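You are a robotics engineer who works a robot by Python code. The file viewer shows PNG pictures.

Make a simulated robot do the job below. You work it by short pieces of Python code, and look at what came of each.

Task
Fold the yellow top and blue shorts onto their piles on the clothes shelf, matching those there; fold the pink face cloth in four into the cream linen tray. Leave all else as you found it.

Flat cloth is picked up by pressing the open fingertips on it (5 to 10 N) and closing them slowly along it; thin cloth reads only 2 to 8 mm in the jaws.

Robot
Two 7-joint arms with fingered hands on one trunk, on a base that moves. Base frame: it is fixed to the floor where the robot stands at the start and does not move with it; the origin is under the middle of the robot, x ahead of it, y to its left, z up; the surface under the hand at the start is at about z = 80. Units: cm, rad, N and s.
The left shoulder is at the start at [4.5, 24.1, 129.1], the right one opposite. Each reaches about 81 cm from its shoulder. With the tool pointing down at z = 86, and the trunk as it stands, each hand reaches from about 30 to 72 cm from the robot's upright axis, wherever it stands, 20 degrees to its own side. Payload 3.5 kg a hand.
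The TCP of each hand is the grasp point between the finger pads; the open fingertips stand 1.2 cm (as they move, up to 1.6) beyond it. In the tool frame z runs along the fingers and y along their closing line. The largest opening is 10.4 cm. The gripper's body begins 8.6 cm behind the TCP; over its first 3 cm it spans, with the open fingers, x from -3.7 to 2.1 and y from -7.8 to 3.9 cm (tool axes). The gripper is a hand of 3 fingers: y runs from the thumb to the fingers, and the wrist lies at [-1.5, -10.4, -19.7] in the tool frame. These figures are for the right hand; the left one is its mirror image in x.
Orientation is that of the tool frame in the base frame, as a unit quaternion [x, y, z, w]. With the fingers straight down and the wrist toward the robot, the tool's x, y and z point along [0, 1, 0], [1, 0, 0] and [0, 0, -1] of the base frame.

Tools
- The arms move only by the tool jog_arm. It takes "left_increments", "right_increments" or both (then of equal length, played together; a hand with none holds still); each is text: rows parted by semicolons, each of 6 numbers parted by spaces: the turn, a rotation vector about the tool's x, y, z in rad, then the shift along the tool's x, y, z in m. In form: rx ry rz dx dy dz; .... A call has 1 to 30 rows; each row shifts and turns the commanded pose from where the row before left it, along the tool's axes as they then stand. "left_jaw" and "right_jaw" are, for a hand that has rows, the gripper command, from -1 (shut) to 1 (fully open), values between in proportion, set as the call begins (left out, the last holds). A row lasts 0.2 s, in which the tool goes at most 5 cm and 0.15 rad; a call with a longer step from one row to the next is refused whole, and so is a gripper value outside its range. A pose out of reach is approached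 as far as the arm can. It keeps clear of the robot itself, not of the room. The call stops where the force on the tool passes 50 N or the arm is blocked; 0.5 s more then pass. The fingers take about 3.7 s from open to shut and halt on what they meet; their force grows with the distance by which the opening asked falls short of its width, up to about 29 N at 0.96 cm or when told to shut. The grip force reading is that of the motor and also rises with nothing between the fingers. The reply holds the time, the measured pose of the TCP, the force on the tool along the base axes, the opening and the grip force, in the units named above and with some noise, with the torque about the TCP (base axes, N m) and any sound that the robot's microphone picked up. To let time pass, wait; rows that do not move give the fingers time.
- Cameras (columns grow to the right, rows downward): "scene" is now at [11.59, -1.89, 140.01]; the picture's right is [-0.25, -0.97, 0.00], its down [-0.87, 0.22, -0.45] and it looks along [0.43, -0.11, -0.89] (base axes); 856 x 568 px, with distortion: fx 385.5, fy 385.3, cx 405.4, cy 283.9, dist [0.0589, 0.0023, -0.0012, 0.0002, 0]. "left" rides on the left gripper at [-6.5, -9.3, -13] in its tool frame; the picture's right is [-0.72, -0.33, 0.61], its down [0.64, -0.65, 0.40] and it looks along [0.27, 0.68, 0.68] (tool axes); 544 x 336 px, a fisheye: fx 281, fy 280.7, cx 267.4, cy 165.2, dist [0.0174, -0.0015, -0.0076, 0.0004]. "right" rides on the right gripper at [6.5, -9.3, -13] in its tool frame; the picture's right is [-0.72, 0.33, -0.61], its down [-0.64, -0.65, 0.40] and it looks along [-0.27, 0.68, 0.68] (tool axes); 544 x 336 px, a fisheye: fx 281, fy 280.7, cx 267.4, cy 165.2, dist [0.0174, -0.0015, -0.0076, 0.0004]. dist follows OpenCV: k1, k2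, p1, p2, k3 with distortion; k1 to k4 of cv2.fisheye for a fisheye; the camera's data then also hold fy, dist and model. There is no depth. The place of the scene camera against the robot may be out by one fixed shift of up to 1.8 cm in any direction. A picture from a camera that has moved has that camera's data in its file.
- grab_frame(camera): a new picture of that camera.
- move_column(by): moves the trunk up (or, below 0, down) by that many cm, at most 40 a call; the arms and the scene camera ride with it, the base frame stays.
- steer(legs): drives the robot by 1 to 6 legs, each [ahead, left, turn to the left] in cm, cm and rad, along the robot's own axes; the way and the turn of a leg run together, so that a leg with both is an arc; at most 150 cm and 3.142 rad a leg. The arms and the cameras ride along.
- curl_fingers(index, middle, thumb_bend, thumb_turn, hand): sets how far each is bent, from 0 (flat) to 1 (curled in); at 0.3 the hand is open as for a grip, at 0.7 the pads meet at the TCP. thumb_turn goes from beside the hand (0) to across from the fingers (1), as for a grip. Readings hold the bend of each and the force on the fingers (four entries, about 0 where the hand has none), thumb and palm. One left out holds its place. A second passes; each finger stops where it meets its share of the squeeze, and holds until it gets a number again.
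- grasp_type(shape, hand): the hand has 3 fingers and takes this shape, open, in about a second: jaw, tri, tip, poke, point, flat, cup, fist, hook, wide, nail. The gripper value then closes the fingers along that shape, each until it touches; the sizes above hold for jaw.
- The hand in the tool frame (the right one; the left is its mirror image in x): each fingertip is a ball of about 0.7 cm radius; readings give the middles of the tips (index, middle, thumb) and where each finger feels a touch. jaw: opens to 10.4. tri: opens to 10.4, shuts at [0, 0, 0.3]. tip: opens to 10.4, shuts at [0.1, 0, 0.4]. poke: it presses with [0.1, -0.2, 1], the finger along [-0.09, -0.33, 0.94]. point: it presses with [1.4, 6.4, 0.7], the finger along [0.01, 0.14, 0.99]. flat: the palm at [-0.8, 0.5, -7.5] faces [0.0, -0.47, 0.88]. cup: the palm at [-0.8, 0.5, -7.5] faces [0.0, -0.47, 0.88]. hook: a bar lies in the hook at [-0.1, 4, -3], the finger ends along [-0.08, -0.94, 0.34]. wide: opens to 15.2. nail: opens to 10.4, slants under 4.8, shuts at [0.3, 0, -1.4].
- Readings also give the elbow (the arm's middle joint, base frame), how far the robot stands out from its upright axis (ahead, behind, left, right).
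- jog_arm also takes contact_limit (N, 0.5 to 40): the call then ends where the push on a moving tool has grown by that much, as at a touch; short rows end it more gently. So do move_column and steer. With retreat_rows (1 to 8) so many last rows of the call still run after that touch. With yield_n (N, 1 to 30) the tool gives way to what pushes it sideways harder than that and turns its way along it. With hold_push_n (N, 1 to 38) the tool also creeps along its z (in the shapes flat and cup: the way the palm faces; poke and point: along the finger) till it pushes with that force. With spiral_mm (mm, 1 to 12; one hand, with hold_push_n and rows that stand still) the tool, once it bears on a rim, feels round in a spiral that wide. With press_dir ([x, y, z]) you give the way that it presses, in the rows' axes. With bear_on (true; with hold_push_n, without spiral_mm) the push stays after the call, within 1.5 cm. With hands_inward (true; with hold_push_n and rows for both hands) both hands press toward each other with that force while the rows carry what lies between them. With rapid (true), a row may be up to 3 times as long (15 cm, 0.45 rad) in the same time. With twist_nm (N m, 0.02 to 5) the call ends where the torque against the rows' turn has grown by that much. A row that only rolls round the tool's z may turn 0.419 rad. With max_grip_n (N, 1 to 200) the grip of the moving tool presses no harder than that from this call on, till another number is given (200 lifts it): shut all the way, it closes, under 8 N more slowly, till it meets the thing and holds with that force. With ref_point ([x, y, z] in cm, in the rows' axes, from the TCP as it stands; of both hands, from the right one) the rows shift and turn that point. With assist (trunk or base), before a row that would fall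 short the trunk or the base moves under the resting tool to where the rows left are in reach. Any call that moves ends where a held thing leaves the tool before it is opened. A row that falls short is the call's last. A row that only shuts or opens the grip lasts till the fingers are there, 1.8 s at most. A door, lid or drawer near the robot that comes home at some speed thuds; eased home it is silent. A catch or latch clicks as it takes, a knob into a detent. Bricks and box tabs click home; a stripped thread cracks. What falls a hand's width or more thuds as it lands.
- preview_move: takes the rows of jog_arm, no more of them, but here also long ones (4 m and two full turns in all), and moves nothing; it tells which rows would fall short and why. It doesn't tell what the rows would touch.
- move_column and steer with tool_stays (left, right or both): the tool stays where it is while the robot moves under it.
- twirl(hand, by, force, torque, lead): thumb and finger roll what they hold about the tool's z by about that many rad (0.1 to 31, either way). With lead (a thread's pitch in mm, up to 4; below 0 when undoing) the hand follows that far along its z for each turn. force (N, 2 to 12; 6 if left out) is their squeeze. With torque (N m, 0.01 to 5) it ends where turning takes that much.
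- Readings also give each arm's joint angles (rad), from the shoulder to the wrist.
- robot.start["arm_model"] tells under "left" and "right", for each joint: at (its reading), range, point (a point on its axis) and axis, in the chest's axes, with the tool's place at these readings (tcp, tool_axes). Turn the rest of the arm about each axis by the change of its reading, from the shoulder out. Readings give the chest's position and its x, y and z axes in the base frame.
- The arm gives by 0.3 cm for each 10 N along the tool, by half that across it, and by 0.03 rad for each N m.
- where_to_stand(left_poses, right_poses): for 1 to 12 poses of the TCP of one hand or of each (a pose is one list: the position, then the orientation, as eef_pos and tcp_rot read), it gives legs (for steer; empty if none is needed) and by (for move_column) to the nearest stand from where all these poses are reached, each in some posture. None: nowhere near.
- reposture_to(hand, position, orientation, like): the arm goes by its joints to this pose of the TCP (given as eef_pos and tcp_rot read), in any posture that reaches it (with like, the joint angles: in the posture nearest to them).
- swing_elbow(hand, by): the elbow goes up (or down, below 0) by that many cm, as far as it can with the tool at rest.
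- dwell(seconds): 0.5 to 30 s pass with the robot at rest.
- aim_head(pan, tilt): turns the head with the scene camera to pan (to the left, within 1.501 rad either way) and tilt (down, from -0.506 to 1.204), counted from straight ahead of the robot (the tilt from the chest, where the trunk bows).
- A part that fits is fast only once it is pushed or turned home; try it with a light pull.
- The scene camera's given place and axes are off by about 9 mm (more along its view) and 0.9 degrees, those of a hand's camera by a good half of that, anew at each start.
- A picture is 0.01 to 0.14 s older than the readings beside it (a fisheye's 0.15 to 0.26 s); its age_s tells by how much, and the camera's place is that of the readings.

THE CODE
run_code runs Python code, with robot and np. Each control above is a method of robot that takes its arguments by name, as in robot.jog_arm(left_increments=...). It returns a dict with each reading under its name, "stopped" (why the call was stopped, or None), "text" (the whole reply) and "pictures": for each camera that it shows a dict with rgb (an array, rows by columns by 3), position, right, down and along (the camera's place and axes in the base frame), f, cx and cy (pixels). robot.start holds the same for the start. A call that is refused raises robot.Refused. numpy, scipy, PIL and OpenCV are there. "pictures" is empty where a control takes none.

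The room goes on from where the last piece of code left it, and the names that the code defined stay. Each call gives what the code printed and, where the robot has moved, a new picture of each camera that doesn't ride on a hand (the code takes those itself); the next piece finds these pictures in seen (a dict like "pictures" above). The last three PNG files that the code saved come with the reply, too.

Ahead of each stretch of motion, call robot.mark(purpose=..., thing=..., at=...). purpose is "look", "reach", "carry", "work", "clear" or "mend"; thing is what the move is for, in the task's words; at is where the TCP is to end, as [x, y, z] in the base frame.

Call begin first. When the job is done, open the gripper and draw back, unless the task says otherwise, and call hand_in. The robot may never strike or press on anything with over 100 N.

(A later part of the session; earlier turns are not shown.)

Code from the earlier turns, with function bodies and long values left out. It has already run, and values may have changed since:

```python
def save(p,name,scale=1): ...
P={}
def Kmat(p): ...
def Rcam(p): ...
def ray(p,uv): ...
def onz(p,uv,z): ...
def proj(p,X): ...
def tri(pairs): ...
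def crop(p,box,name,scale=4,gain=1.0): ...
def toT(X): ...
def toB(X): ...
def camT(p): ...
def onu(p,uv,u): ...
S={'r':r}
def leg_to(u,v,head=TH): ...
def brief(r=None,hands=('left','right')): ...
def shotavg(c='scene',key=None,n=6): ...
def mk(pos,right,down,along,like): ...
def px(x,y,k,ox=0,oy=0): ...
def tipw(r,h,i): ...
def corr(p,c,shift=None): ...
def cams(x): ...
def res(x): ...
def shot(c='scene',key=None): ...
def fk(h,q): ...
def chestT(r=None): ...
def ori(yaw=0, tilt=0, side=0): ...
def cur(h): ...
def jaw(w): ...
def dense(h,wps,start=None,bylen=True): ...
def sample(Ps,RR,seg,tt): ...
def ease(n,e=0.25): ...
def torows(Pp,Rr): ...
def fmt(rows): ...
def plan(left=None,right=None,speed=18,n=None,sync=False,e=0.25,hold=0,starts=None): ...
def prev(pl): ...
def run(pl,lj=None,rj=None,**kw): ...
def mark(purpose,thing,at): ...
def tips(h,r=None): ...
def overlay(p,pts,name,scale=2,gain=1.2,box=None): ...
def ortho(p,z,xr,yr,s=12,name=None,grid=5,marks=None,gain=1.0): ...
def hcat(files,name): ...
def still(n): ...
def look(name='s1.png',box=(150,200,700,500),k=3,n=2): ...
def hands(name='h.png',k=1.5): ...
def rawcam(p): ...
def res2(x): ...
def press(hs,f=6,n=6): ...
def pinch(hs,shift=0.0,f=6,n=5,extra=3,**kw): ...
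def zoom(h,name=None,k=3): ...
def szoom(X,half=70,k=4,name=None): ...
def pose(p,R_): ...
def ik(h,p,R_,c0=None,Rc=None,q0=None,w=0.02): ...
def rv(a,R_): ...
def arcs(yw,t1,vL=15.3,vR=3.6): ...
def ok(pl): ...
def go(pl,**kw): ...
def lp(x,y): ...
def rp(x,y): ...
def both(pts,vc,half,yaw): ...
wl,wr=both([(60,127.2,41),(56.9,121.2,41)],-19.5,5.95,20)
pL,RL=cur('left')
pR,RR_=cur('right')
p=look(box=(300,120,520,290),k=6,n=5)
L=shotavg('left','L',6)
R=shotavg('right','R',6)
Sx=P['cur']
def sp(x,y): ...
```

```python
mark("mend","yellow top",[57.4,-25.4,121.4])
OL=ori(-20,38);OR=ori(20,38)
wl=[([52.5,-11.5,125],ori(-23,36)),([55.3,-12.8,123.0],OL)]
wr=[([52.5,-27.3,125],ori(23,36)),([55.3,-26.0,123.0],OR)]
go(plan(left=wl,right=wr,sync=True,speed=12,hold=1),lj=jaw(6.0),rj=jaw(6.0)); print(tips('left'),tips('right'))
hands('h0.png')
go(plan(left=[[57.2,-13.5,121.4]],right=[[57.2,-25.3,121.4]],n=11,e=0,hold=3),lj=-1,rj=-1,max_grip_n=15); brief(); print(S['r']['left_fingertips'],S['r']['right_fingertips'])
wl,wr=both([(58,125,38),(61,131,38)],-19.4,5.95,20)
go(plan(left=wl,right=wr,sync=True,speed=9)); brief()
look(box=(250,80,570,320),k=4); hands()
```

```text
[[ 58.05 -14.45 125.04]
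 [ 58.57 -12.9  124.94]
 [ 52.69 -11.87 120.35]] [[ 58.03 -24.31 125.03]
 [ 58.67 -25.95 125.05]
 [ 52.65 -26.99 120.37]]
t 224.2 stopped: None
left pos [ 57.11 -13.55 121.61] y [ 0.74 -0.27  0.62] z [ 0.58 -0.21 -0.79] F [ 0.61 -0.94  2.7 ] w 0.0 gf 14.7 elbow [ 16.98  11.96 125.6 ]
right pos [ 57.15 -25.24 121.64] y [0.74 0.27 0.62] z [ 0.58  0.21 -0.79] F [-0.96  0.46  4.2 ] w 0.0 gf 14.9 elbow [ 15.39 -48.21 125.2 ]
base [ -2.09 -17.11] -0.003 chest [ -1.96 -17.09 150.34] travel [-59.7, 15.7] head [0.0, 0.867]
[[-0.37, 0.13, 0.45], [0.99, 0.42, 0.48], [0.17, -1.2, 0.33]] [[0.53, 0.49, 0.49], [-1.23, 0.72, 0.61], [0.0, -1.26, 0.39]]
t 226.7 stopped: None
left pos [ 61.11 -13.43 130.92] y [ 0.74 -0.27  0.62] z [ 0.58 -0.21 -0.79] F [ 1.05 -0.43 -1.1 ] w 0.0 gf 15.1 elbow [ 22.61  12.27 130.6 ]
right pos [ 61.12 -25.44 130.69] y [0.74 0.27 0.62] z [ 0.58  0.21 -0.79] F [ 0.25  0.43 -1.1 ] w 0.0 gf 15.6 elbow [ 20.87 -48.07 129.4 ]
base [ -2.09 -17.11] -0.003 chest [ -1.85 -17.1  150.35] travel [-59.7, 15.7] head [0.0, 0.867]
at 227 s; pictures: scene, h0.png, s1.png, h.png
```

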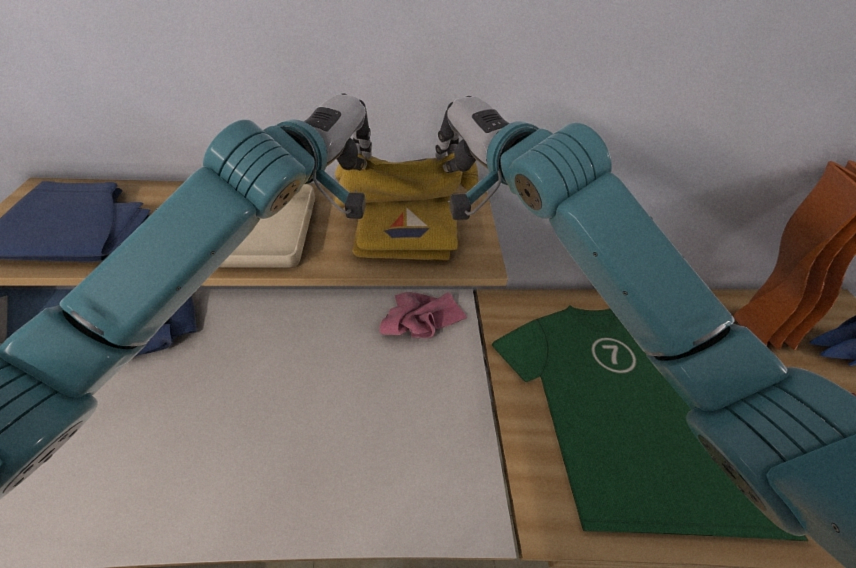

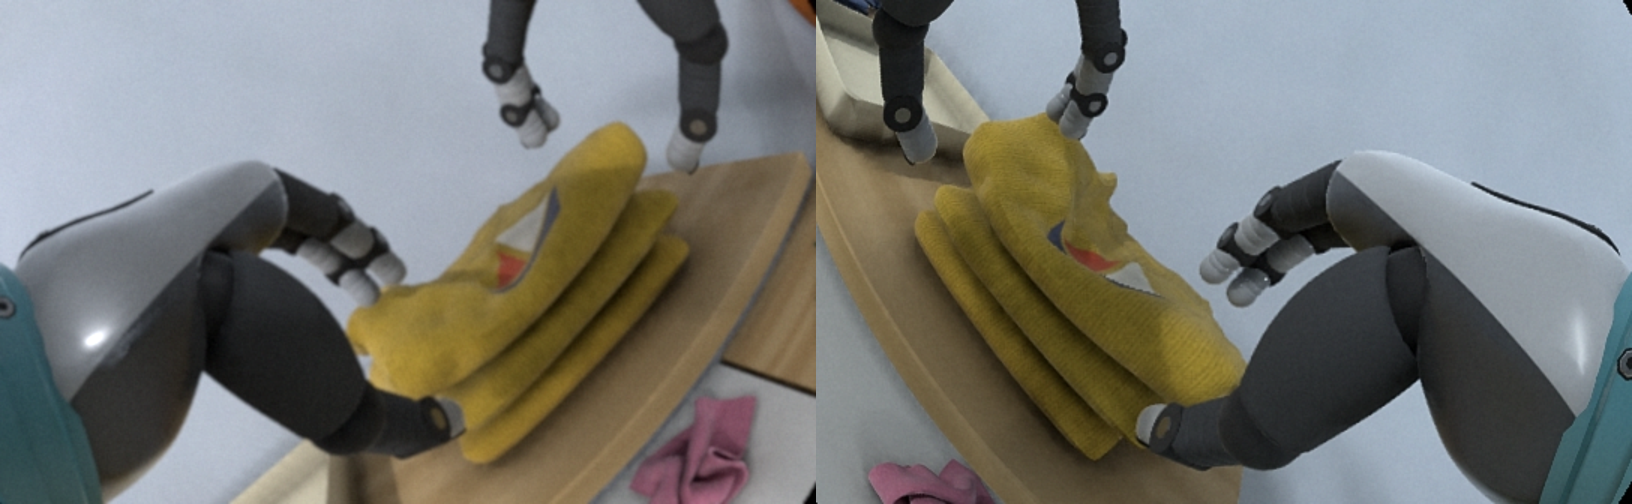

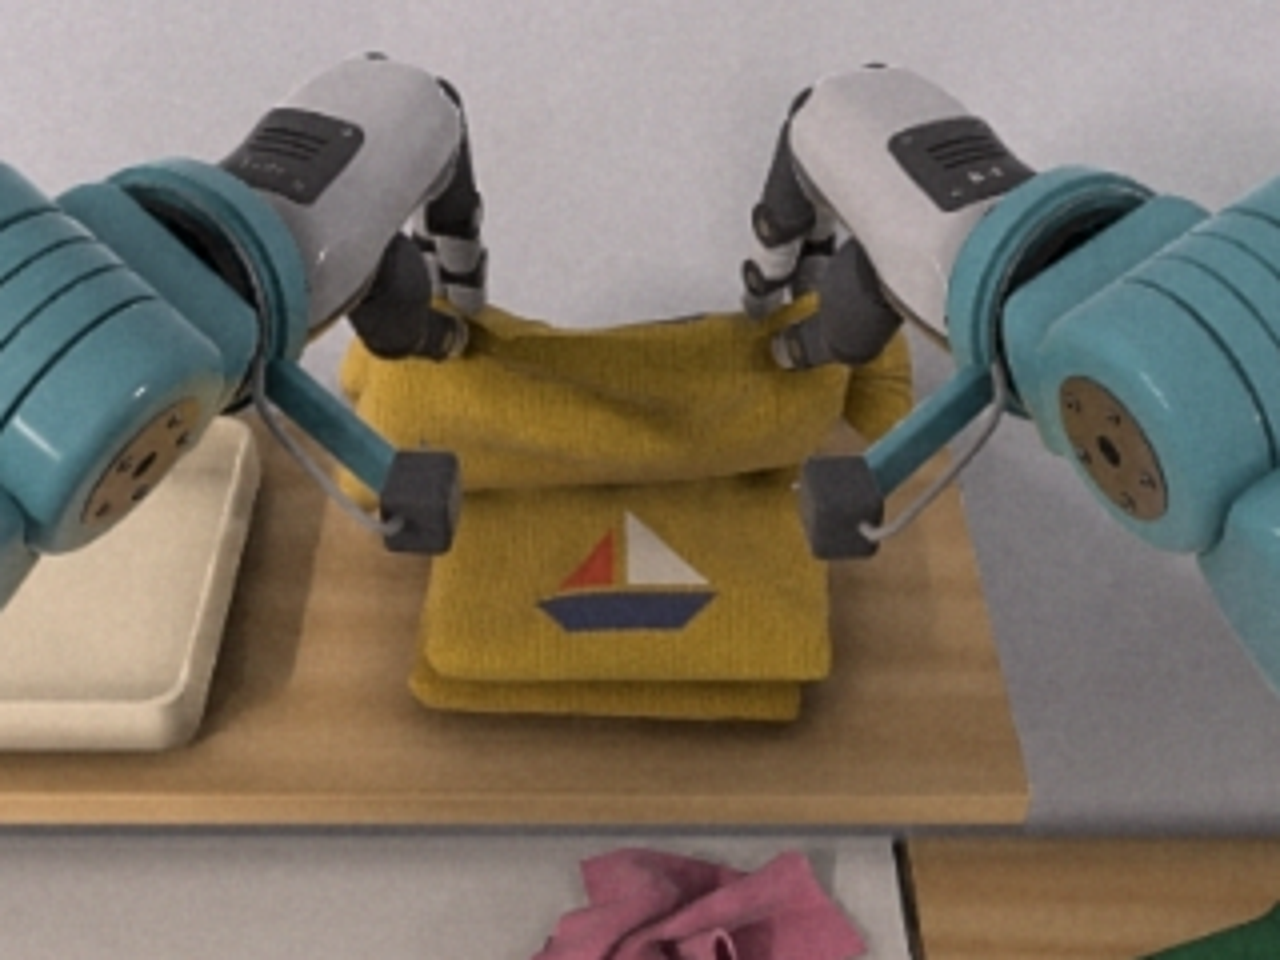

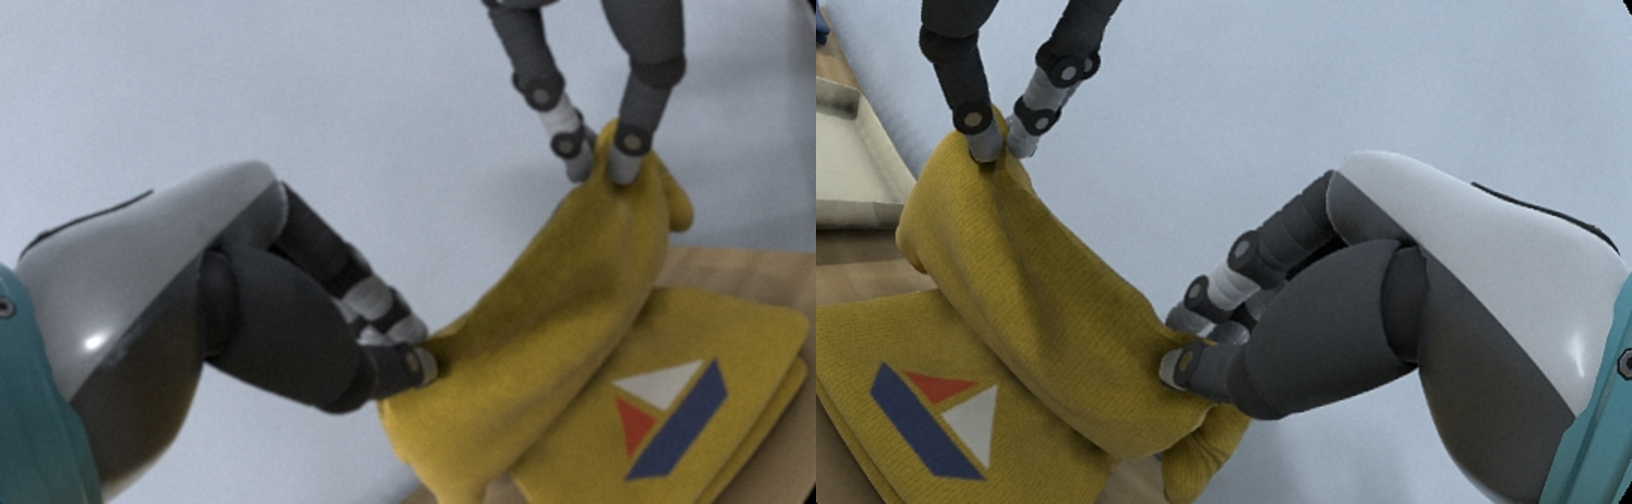

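```python
import time
brief()
look('s1.png')
```

```text
t 226.7 stopped: None
left pos [ 61.11 -13.43 130.92] y [ 0.74 -0.27  0.62] z [ 0.58 -0.21 -0.79] F [ 1.05 -0.43 -1.1 ] w 0.0 gf 15.1 elbow [ 22.61  12.27 130.6 ]
right pos [ 61.12 -25.44 130.69] y [0.74 0.27 0.62] z [ 0.58  0.21 -0.79] F [ 0.25  0.43 -1.1 ] w 0.0 gf 15.6 elbow [ 20.87 -48.07 129.4 ]
base [ -2.09 -17.11] -0.003 chest [ -1.85 -17.1  150.35] travel [-59.7, 15.7] head [0.0, 0.867]
at 227 s; pictures: s1.png
```

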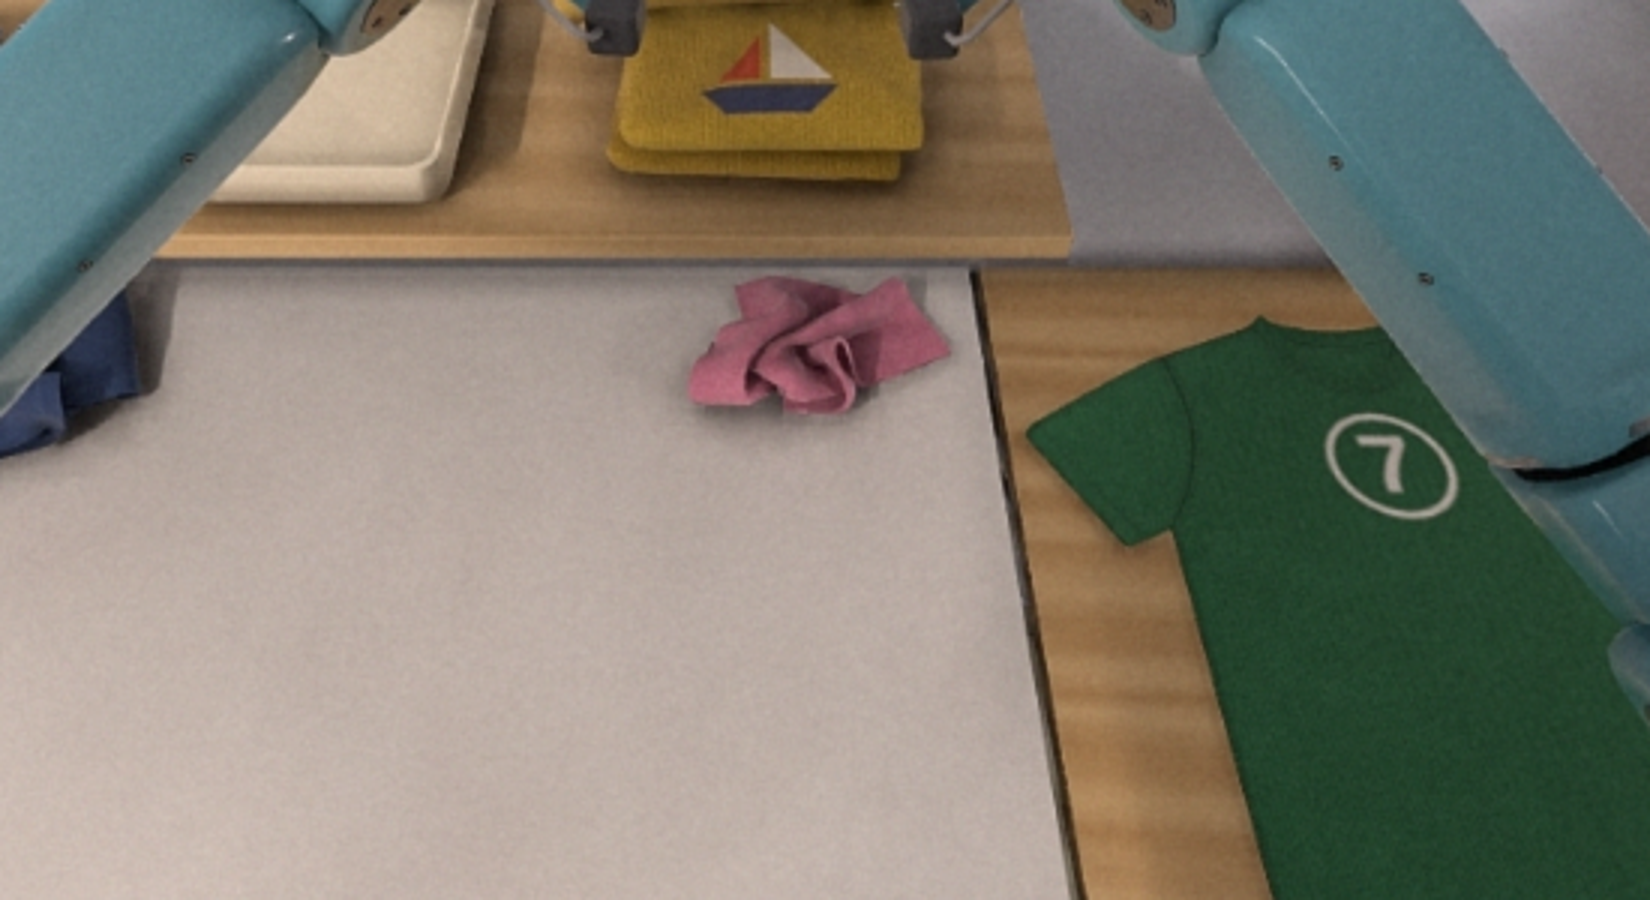

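```python
hands('h.png')
overlay(P['cur'],[],'s1.png',1.6,1.25)
overlay(P['hi'],[],'s2.png',1.6,1.25)
```

```text
at 227 s; pictures: h.png, s1.png, s2.png
```

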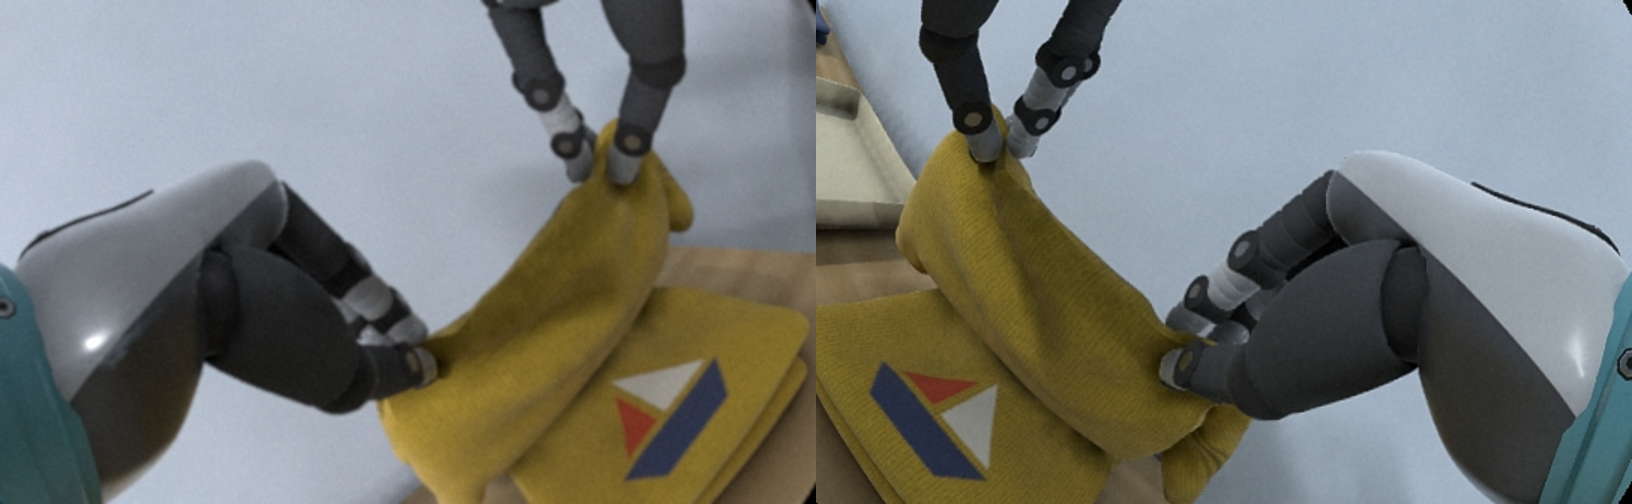

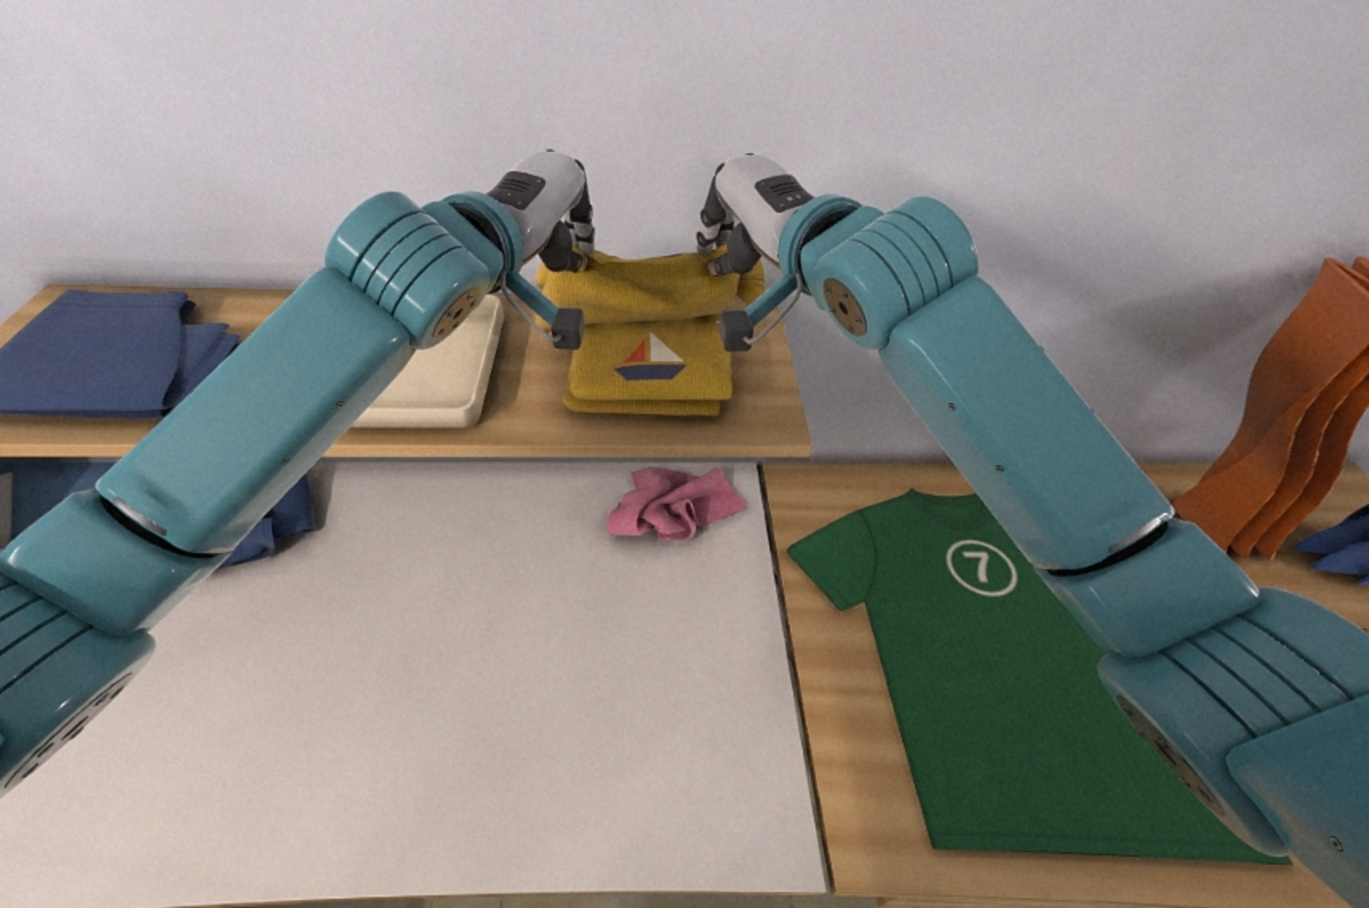

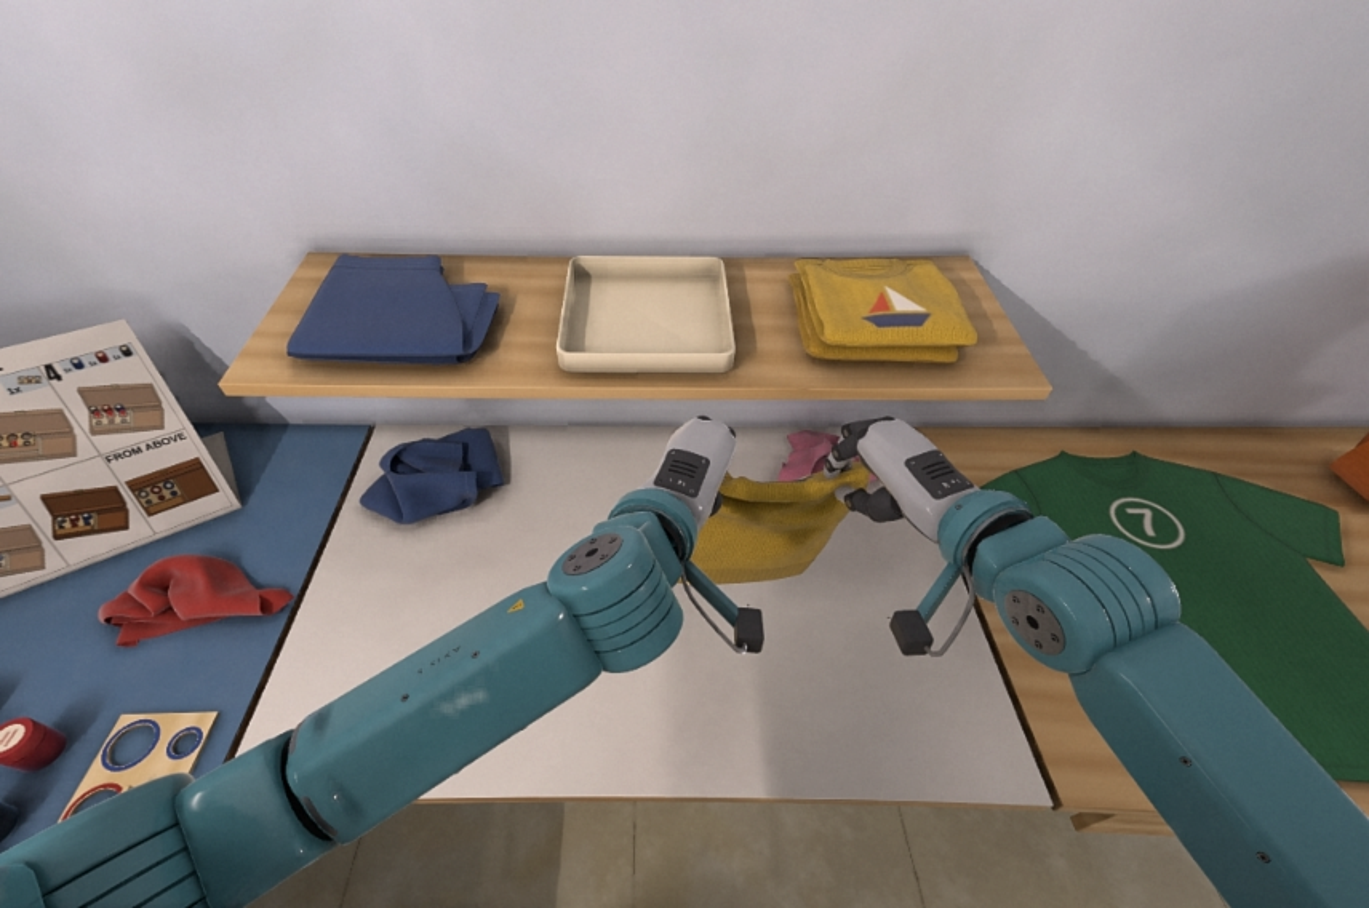

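```python
vc=-19.4
def chk(poses,bu,cz,bv=None):
    c0,Rc=chestT(); x,y,h=S['r']['robot x, y, heading']; b=toT([x,y,0])
    c=c0.copy(); c[0]+=bu-b[0]; c[2]=cz
    if bv is not None: c[1]+=bv-b[1]
    out=[]
    for h,p,R_ in poses:
        q,e,pts=ik(h,p,R_,c,Rc); out.append(round(e,1))
    return out
poses=[('right',[55,vc-6,100],ori(20,38)),('right',[39,vc-6,82.5],ori(20,38)),('right',[55,vc-8,81.3],ori(25,5)),('right',[52,vc-10,81.3],ori(90,5)),('right',[22,vc-8,83],ori(25,-10)),('right',[24,vc-14,81.3],ori(90,0)),('left',[55,vc+8,81.3],ori(-25,5)),('left',[52,vc+10,81.3],ori(-90,5))]
for bu in (-11,-9,-7,-5):
    for cz in (121,125,129):
        print(bu,cz,chk(poses,bu,cz))
r=robot.where_to_stand(right_poses=[pose(p,R_) for h,p,R_ in poses if h=='right'],left_poses=[pose([p[0],2*vc-p[1],p[2]],np.diag([1,-1,1])@R_@np.diag([-1,1,1])) for h,p,R_ in poses if h=='right'])
print(r['text'])
```

```text
-11 121 [0.0, 0.0, 0.0, 6.1, 0.0, 0.0, 0.2, 6.1]
-11 125 [0.0, 0.0, 1.1, 7.2, 0.0, 0.0, 1.6, 7.3]
-11 129 [0.0, 0.0, 2.8, 8.6, 0.0, 0.0, 3.3, 8.6]
-9 121 [0.0, 0.0, 0.0, 4.5, 0.0, 0.0, 0.0, 4.6]
-9 125 [0.0, 0.0, 0.0, 5.7, 0.0, 0.0, 0.0, 5.8]
-9 129 [0.0, 0.0, 1.1, 7.1, 0.0, 0.0, 1.7, 7.1]
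-7 121 [0.0, 0.0, 0.0, 3.0, 0.0, 0.0, 0.0, 3.0]
-7 125 [0.0, 0.0, 0.0, 4.2, 0.0, 0.0, 0.0, 4.2]
-7 129 [0.0, 0.0, 0.0, 5.6, 0.0, 0.0, 0.1, 5.7]
-5 121 [0.0, 0.0, 0.0, 1.5, 0.0, 0.0, 0.0, 1.5]
-5 125 [0.0, 0.0, 0.0, 2.7, 0.0, 0.0, 0.0, 2.7]
-5 129 [0.0, 0.0, 0.0, 4.2, 0.0, 0.0, 0.0, 4.2]
legs: None
by: None
at 227 s; pictures: scene
```

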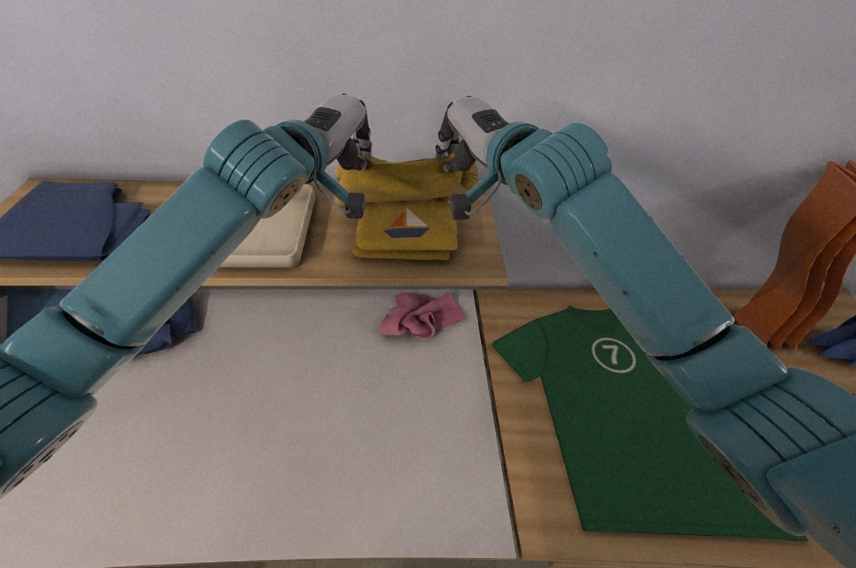

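```python
mark('mend','yellow top',[46,vc,116])
wl,wr=both([(61.5,138,38),(58.5,141.3,38),(53,141.5,38)],vc,6,20)
go(plan(left=wl,right=wr,speed=14)); brief()
S['r']=robot.steer(legs=[leg_to(-9,vc)]); brief()
look('s1.png',box=(150,50,700,450),k=2.5); hands()
```

```text
t 229.5 stopped: None
left pos [ 52.99 -13.44 141.46] y [ 0.74 -0.27  0.61] z [ 0.58 -0.21 -0.79] F [ 1.37 -0.94 -0.5 ] w 0.0 gf 15.2 elbow [ 23.96  13.93 132.8 ]
right pos [ 53.05 -25.4  141.54] y [0.74 0.27 0.62] z [ 0.58  0.21 -0.79] F [ 1.14 -0.39 -0.9 ] w 0.0 gf 15.1 elbow [ 22.08 -50.16 131.6 ]
base [ -2.08 -17.11] -0.003 chest [ -1.84 -17.11 150.35] travel [-59.7, 15.7] head [0.0, 0.867]
t 231.3 stopped: None
left pos [ 46.27 -15.41 141.35] y [ 0.74 -0.27  0.61] z [ 0.58 -0.21 -0.79] F [ 1.31 -0.53 -0.6 ] w 0.0 gf 14.9 elbow [ 16.93  11.83 132.8 ]
right pos [ 46.4  -27.38 141.48] y [0.74 0.27 0.61] z [ 0.57  0.21 -0.79] F [ 0.34  0.47 -0.5 ] w 0.0 gf 14.8 elbow [ 15.4  -52.34 131.6 ]
base [ -9.07 -19.06] 0.006 chest [ -8.53 -19.32 150.35] travel [-59.8, 15.7] head [0.0, 0.867]
at 234 s; pictures: scene, s1.png, h.png
```

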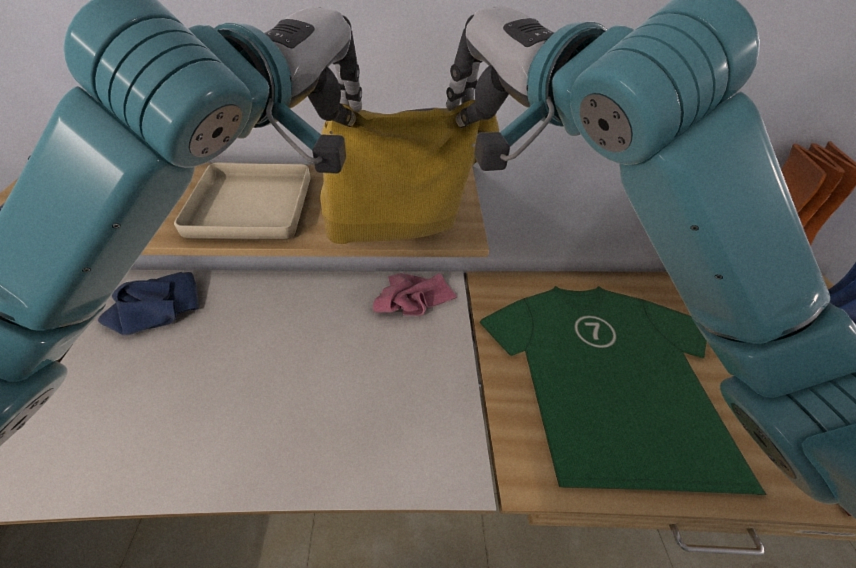

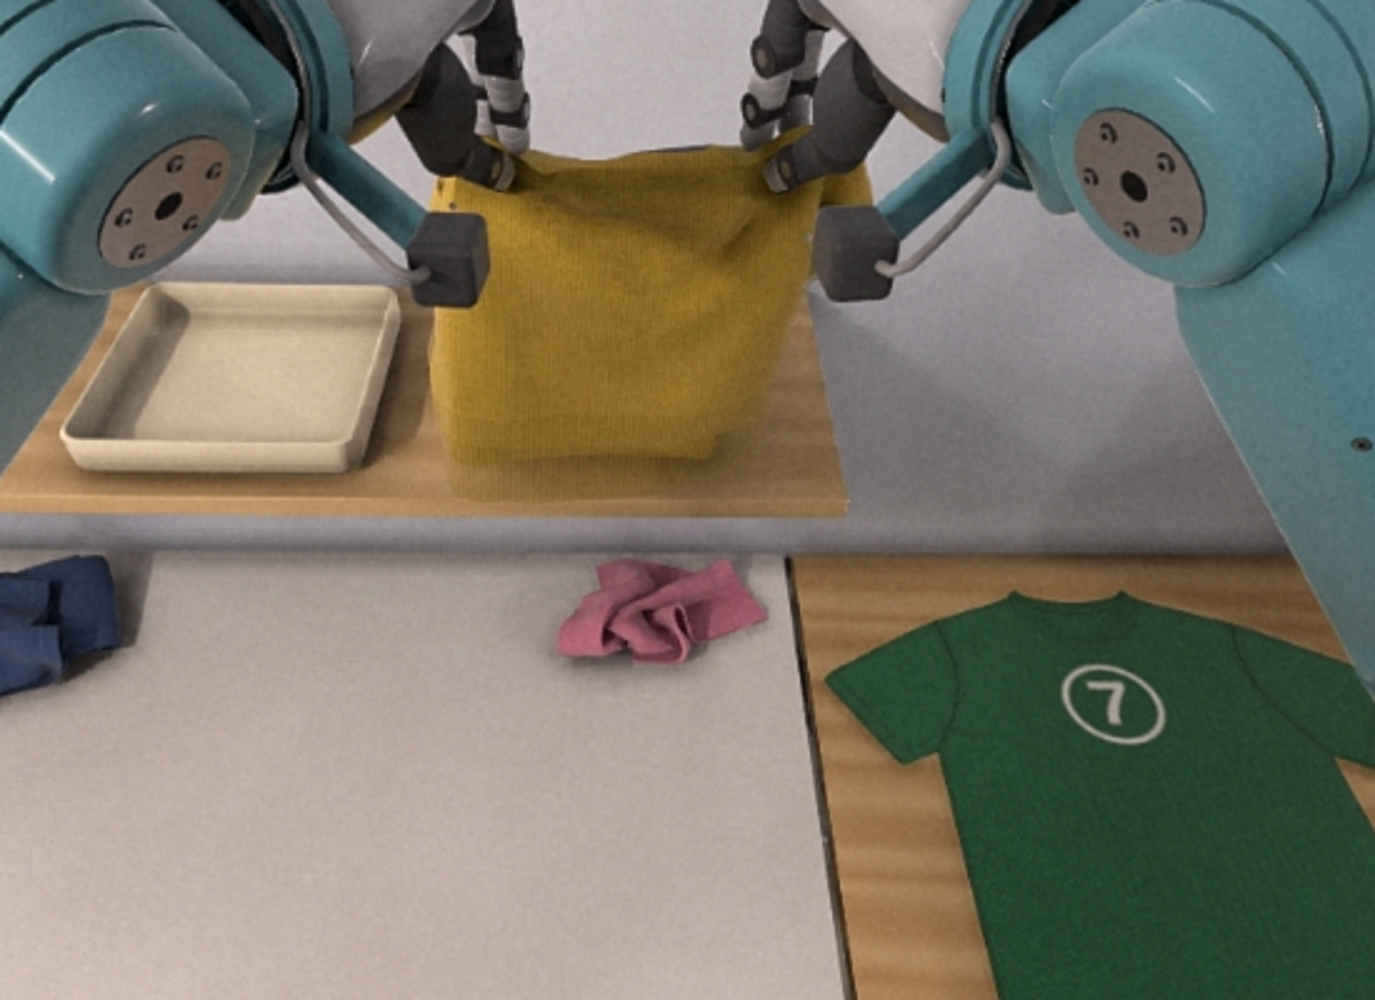

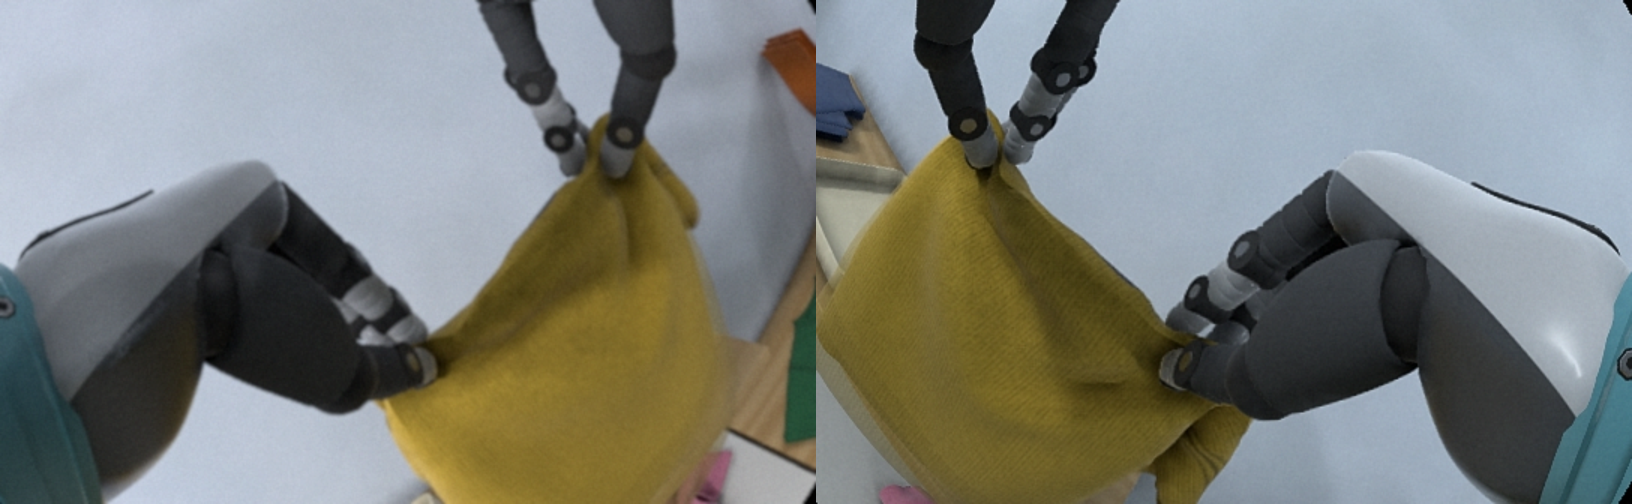

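```python
S['r']=robot.move_column(by=-25); brief()
vc=-18.5
mark('mend','yellow top',[39.5,vc,82.6])
wl,wr=both([(46.5,106,38),(49,101.5,38),(54,100.3,38)],vc,6,20)
go(plan(left=wl,right=wr,speed=12),contact_limit=None) if False else go(plan(left=wl,right=wr,speed=12)); brief()
look('s1.png',box=(150,100,700,500),k=2.5,n=1); hands()
```

```text
t 238.7 stopped: None
left pos [ 46.07 -15.46 116.54] y [ 0.74 -0.27  0.62] z [ 0.58 -0.21 -0.79] F [ 1.52 -0.77 -0.3 ] w 0.0 gf 14.6 elbow [ 17.63   7.35 103.8 ]
right pos [ 46.18 -27.41 116.62] y [0.74 0.27 0.61] z [ 0.57  0.22 -0.79] F [ 0.87  0.26 -0.9 ] w 0.0 gf 15.6 elbow [ 16.98 -49.93 103.9 ]
base [ -9.11 -19.06] 0.006 chest [ -5.61 -19.36 125.35] travel [-34.8, 40.7] head [0.0, 0.867]
t 242.0 stopped: None
left pos [ 54.   -12.49 100.15] y [ 0.74 -0.27  0.61] z [ 0.58 -0.21 -0.79] F [ 1.39  0.05 -0.4 ] w 0.0 gf 15.1 elbow [ 13.13  10.55 100.7 ]
right pos [ 54.06 -24.55 100.16] y [0.74 0.27 0.61] z [ 0.58  0.21 -0.79] F [ 0.68  0.18 -0.4 ] w 0.0 gf 14.9 elbow [ 13.41 -47.64 100.49]
base [ -9.1  -19.06] 0.006 chest [ -5.6  -19.36 125.36] travel [-34.8, 40.7] head [0.0, 0.867]
at 244 s; pictures: scene, s1.png, h.png
```

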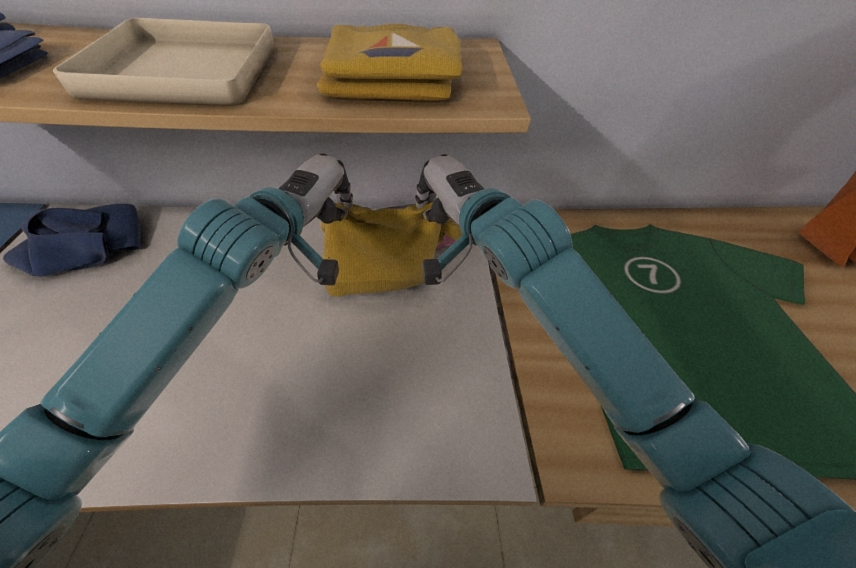

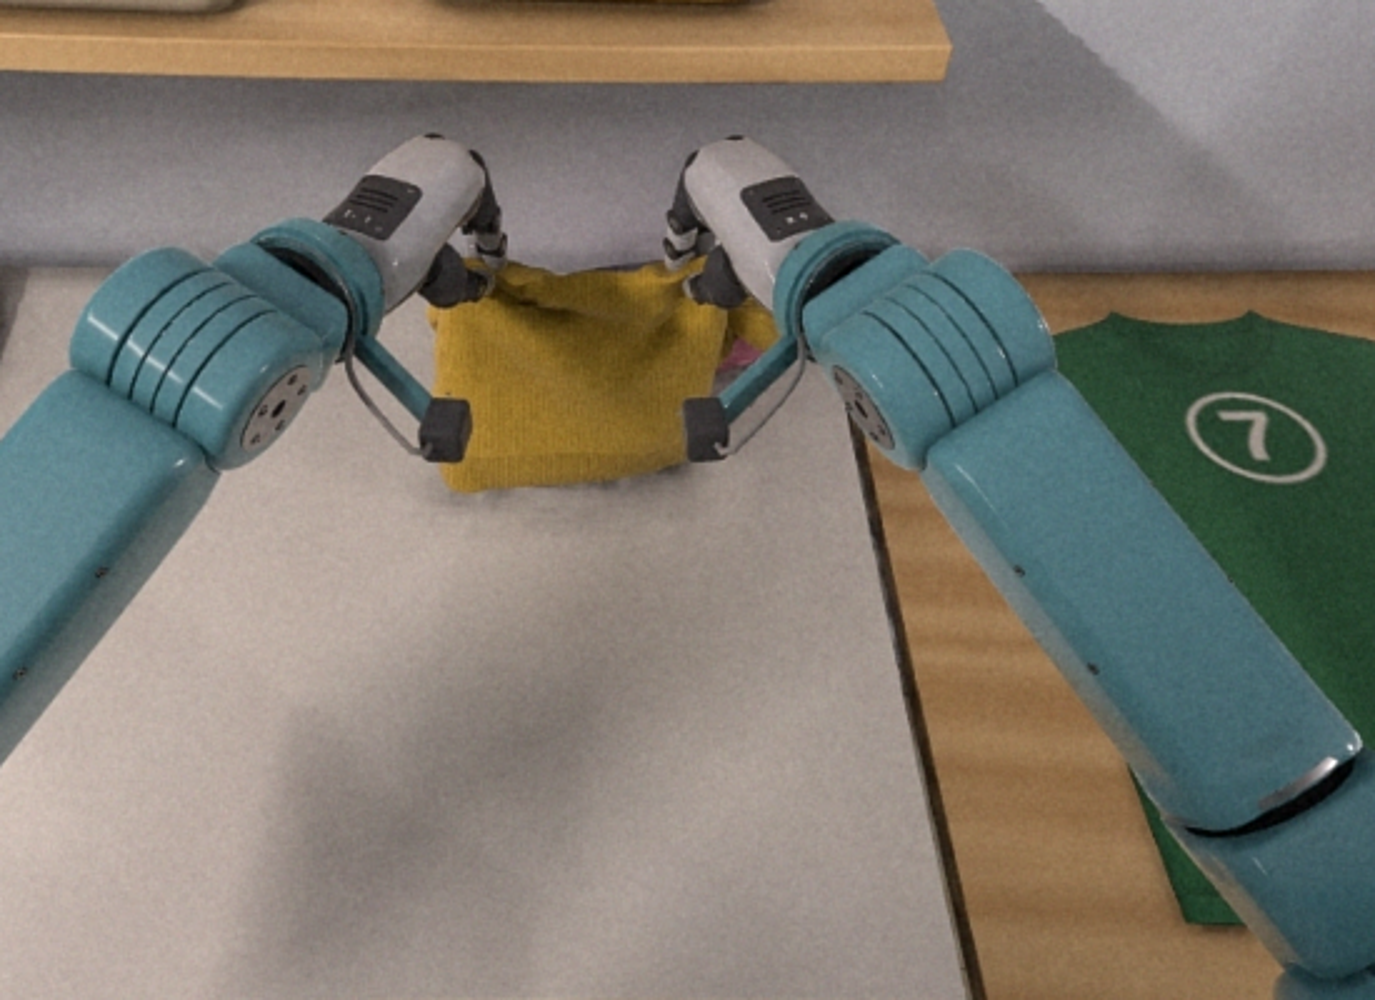

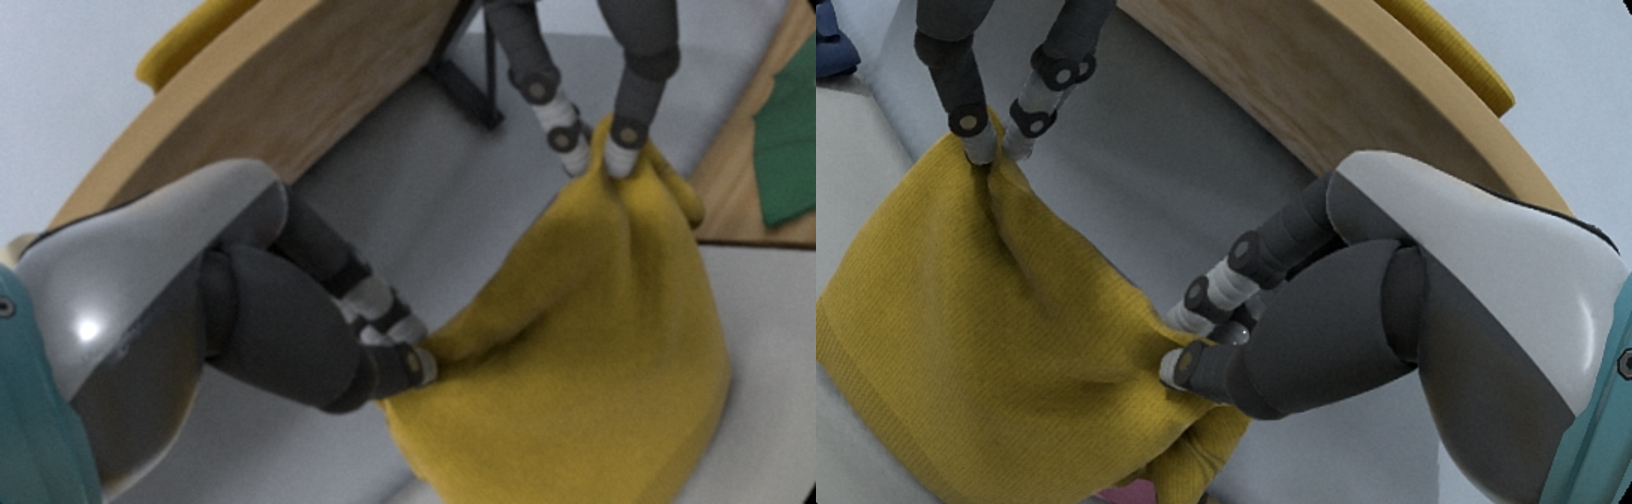

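```python
p=P['cur']
a=px(455,490,2.5,150,100); b=px(690,465,2.5,150,100)
for z in (80.5,82,84): print(z,onz(p,[a,b],z).round(1))
print(chestT())
overlay(P['L'],[[52,-20,81],[55,-20,81],[52,-27,81],[55,-27,81]],'l.png',2,1.3)
```

```text
80.5 [[ 52.5  -7.8  80.5]
 [ 55.  -25.3  80.5]]
82 [[ 51.3  -8.2  82. ]
 [ 53.7 -25.2  82. ]]
84 [[ 49.7  -8.7  84. ]
 [ 51.9 -25.   84. ]]
(array([ -5.6 , -19.36, 125.36]), array([[ 1.  , -0.  ,  0.09],
       [ 0.  ,  1.  ,  0.  ],
       [-0.09,  0.  ,  1.  ]]))
at 244 s; pictures: l.png
```

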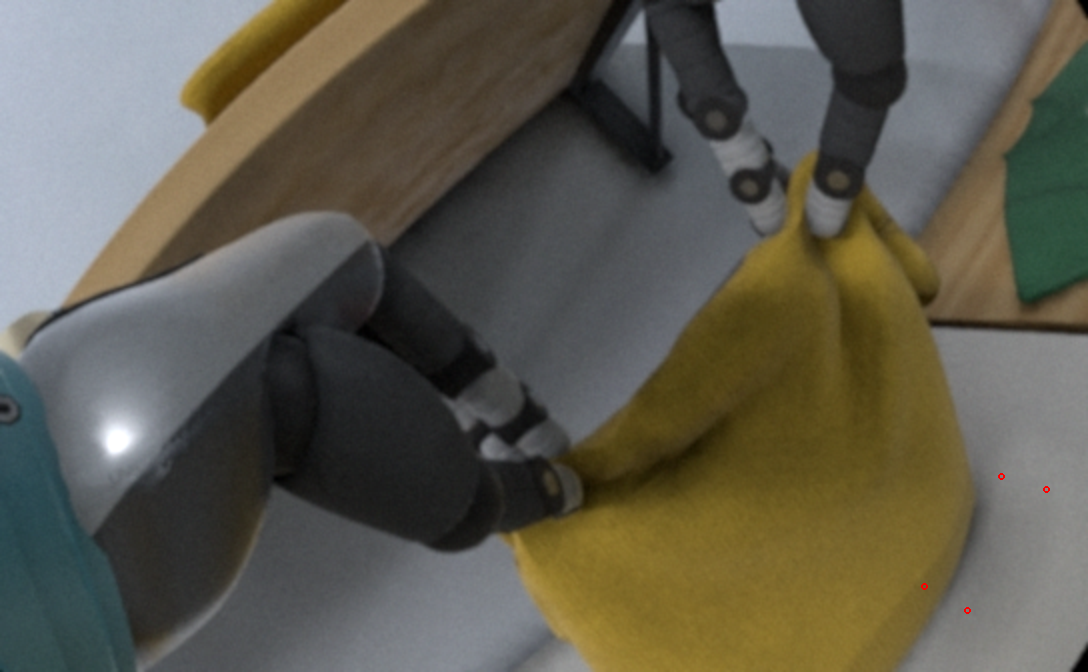

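```python
wl,wr=both([(56.5,100.2,38)],vc,6,20)
go(plan(left=wl,right=wr,n=4),contact_limit=5); brief()
assert not S['r']['stopped']
wl,wr=both([(54.5,97.5,38),(49.5,92,38),(44,86.7,38),(40.2,83.6,38),(38.8,82.7,38)],vc,6,20)
go(plan(left=wl,right=wr,speed=10)); brief()
look('s1.png',box=(200,180,650,500),k=3,n=2); hands()
```

```text
t 245.5 stopped: None
left pos [ 56.49 -12.49 100.16] y [ 0.74 -0.27  0.62] z [ 0.58 -0.21 -0.79] F [ 0.5  -0.66  0.4 ] w 0.0 gf 14.9 elbow [ 14.79   9.95 101.7 ]
right pos [ 56.54 -24.56 100.21] y [0.74 0.27 0.62] z [ 0.58  0.21 -0.78] F [-0.05  1.39 -0.9 ] w 0.0 gf 14.8 elbow [ 15.48 -48.17 102.1 ]
base [ -9.1  -19.06] 0.006 chest [ -5.59 -19.36 125.37] travel [-34.8, 40.7] head [0.0, 0.867]
t 249.5 stopped: None
left pos [ 38.81 -12.52  82.79] y [ 0.74 -0.26  0.62] z [ 0.58 -0.21 -0.79] F [ 1.46 -0.36  1.4 ] w 0.0 gf 15.3 elbow [-4.87  7.93 95.  ]
right pos [ 38.73 -24.48  82.85] y [0.74 0.27 0.62] z [ 0.58  0.22 -0.79] F [ 1.79 -0.11  1.6 ] w 0.0 gf 14.7 elbow [ -4.34 -46.24  95.  ]
base [ -9.1  -19.06] 0.006 chest [ -5.63 -19.36 125.33] travel [-34.8, 40.7] head [0.0, 0.867]
at 250 s; pictures: scene, s1.png, h.png
```

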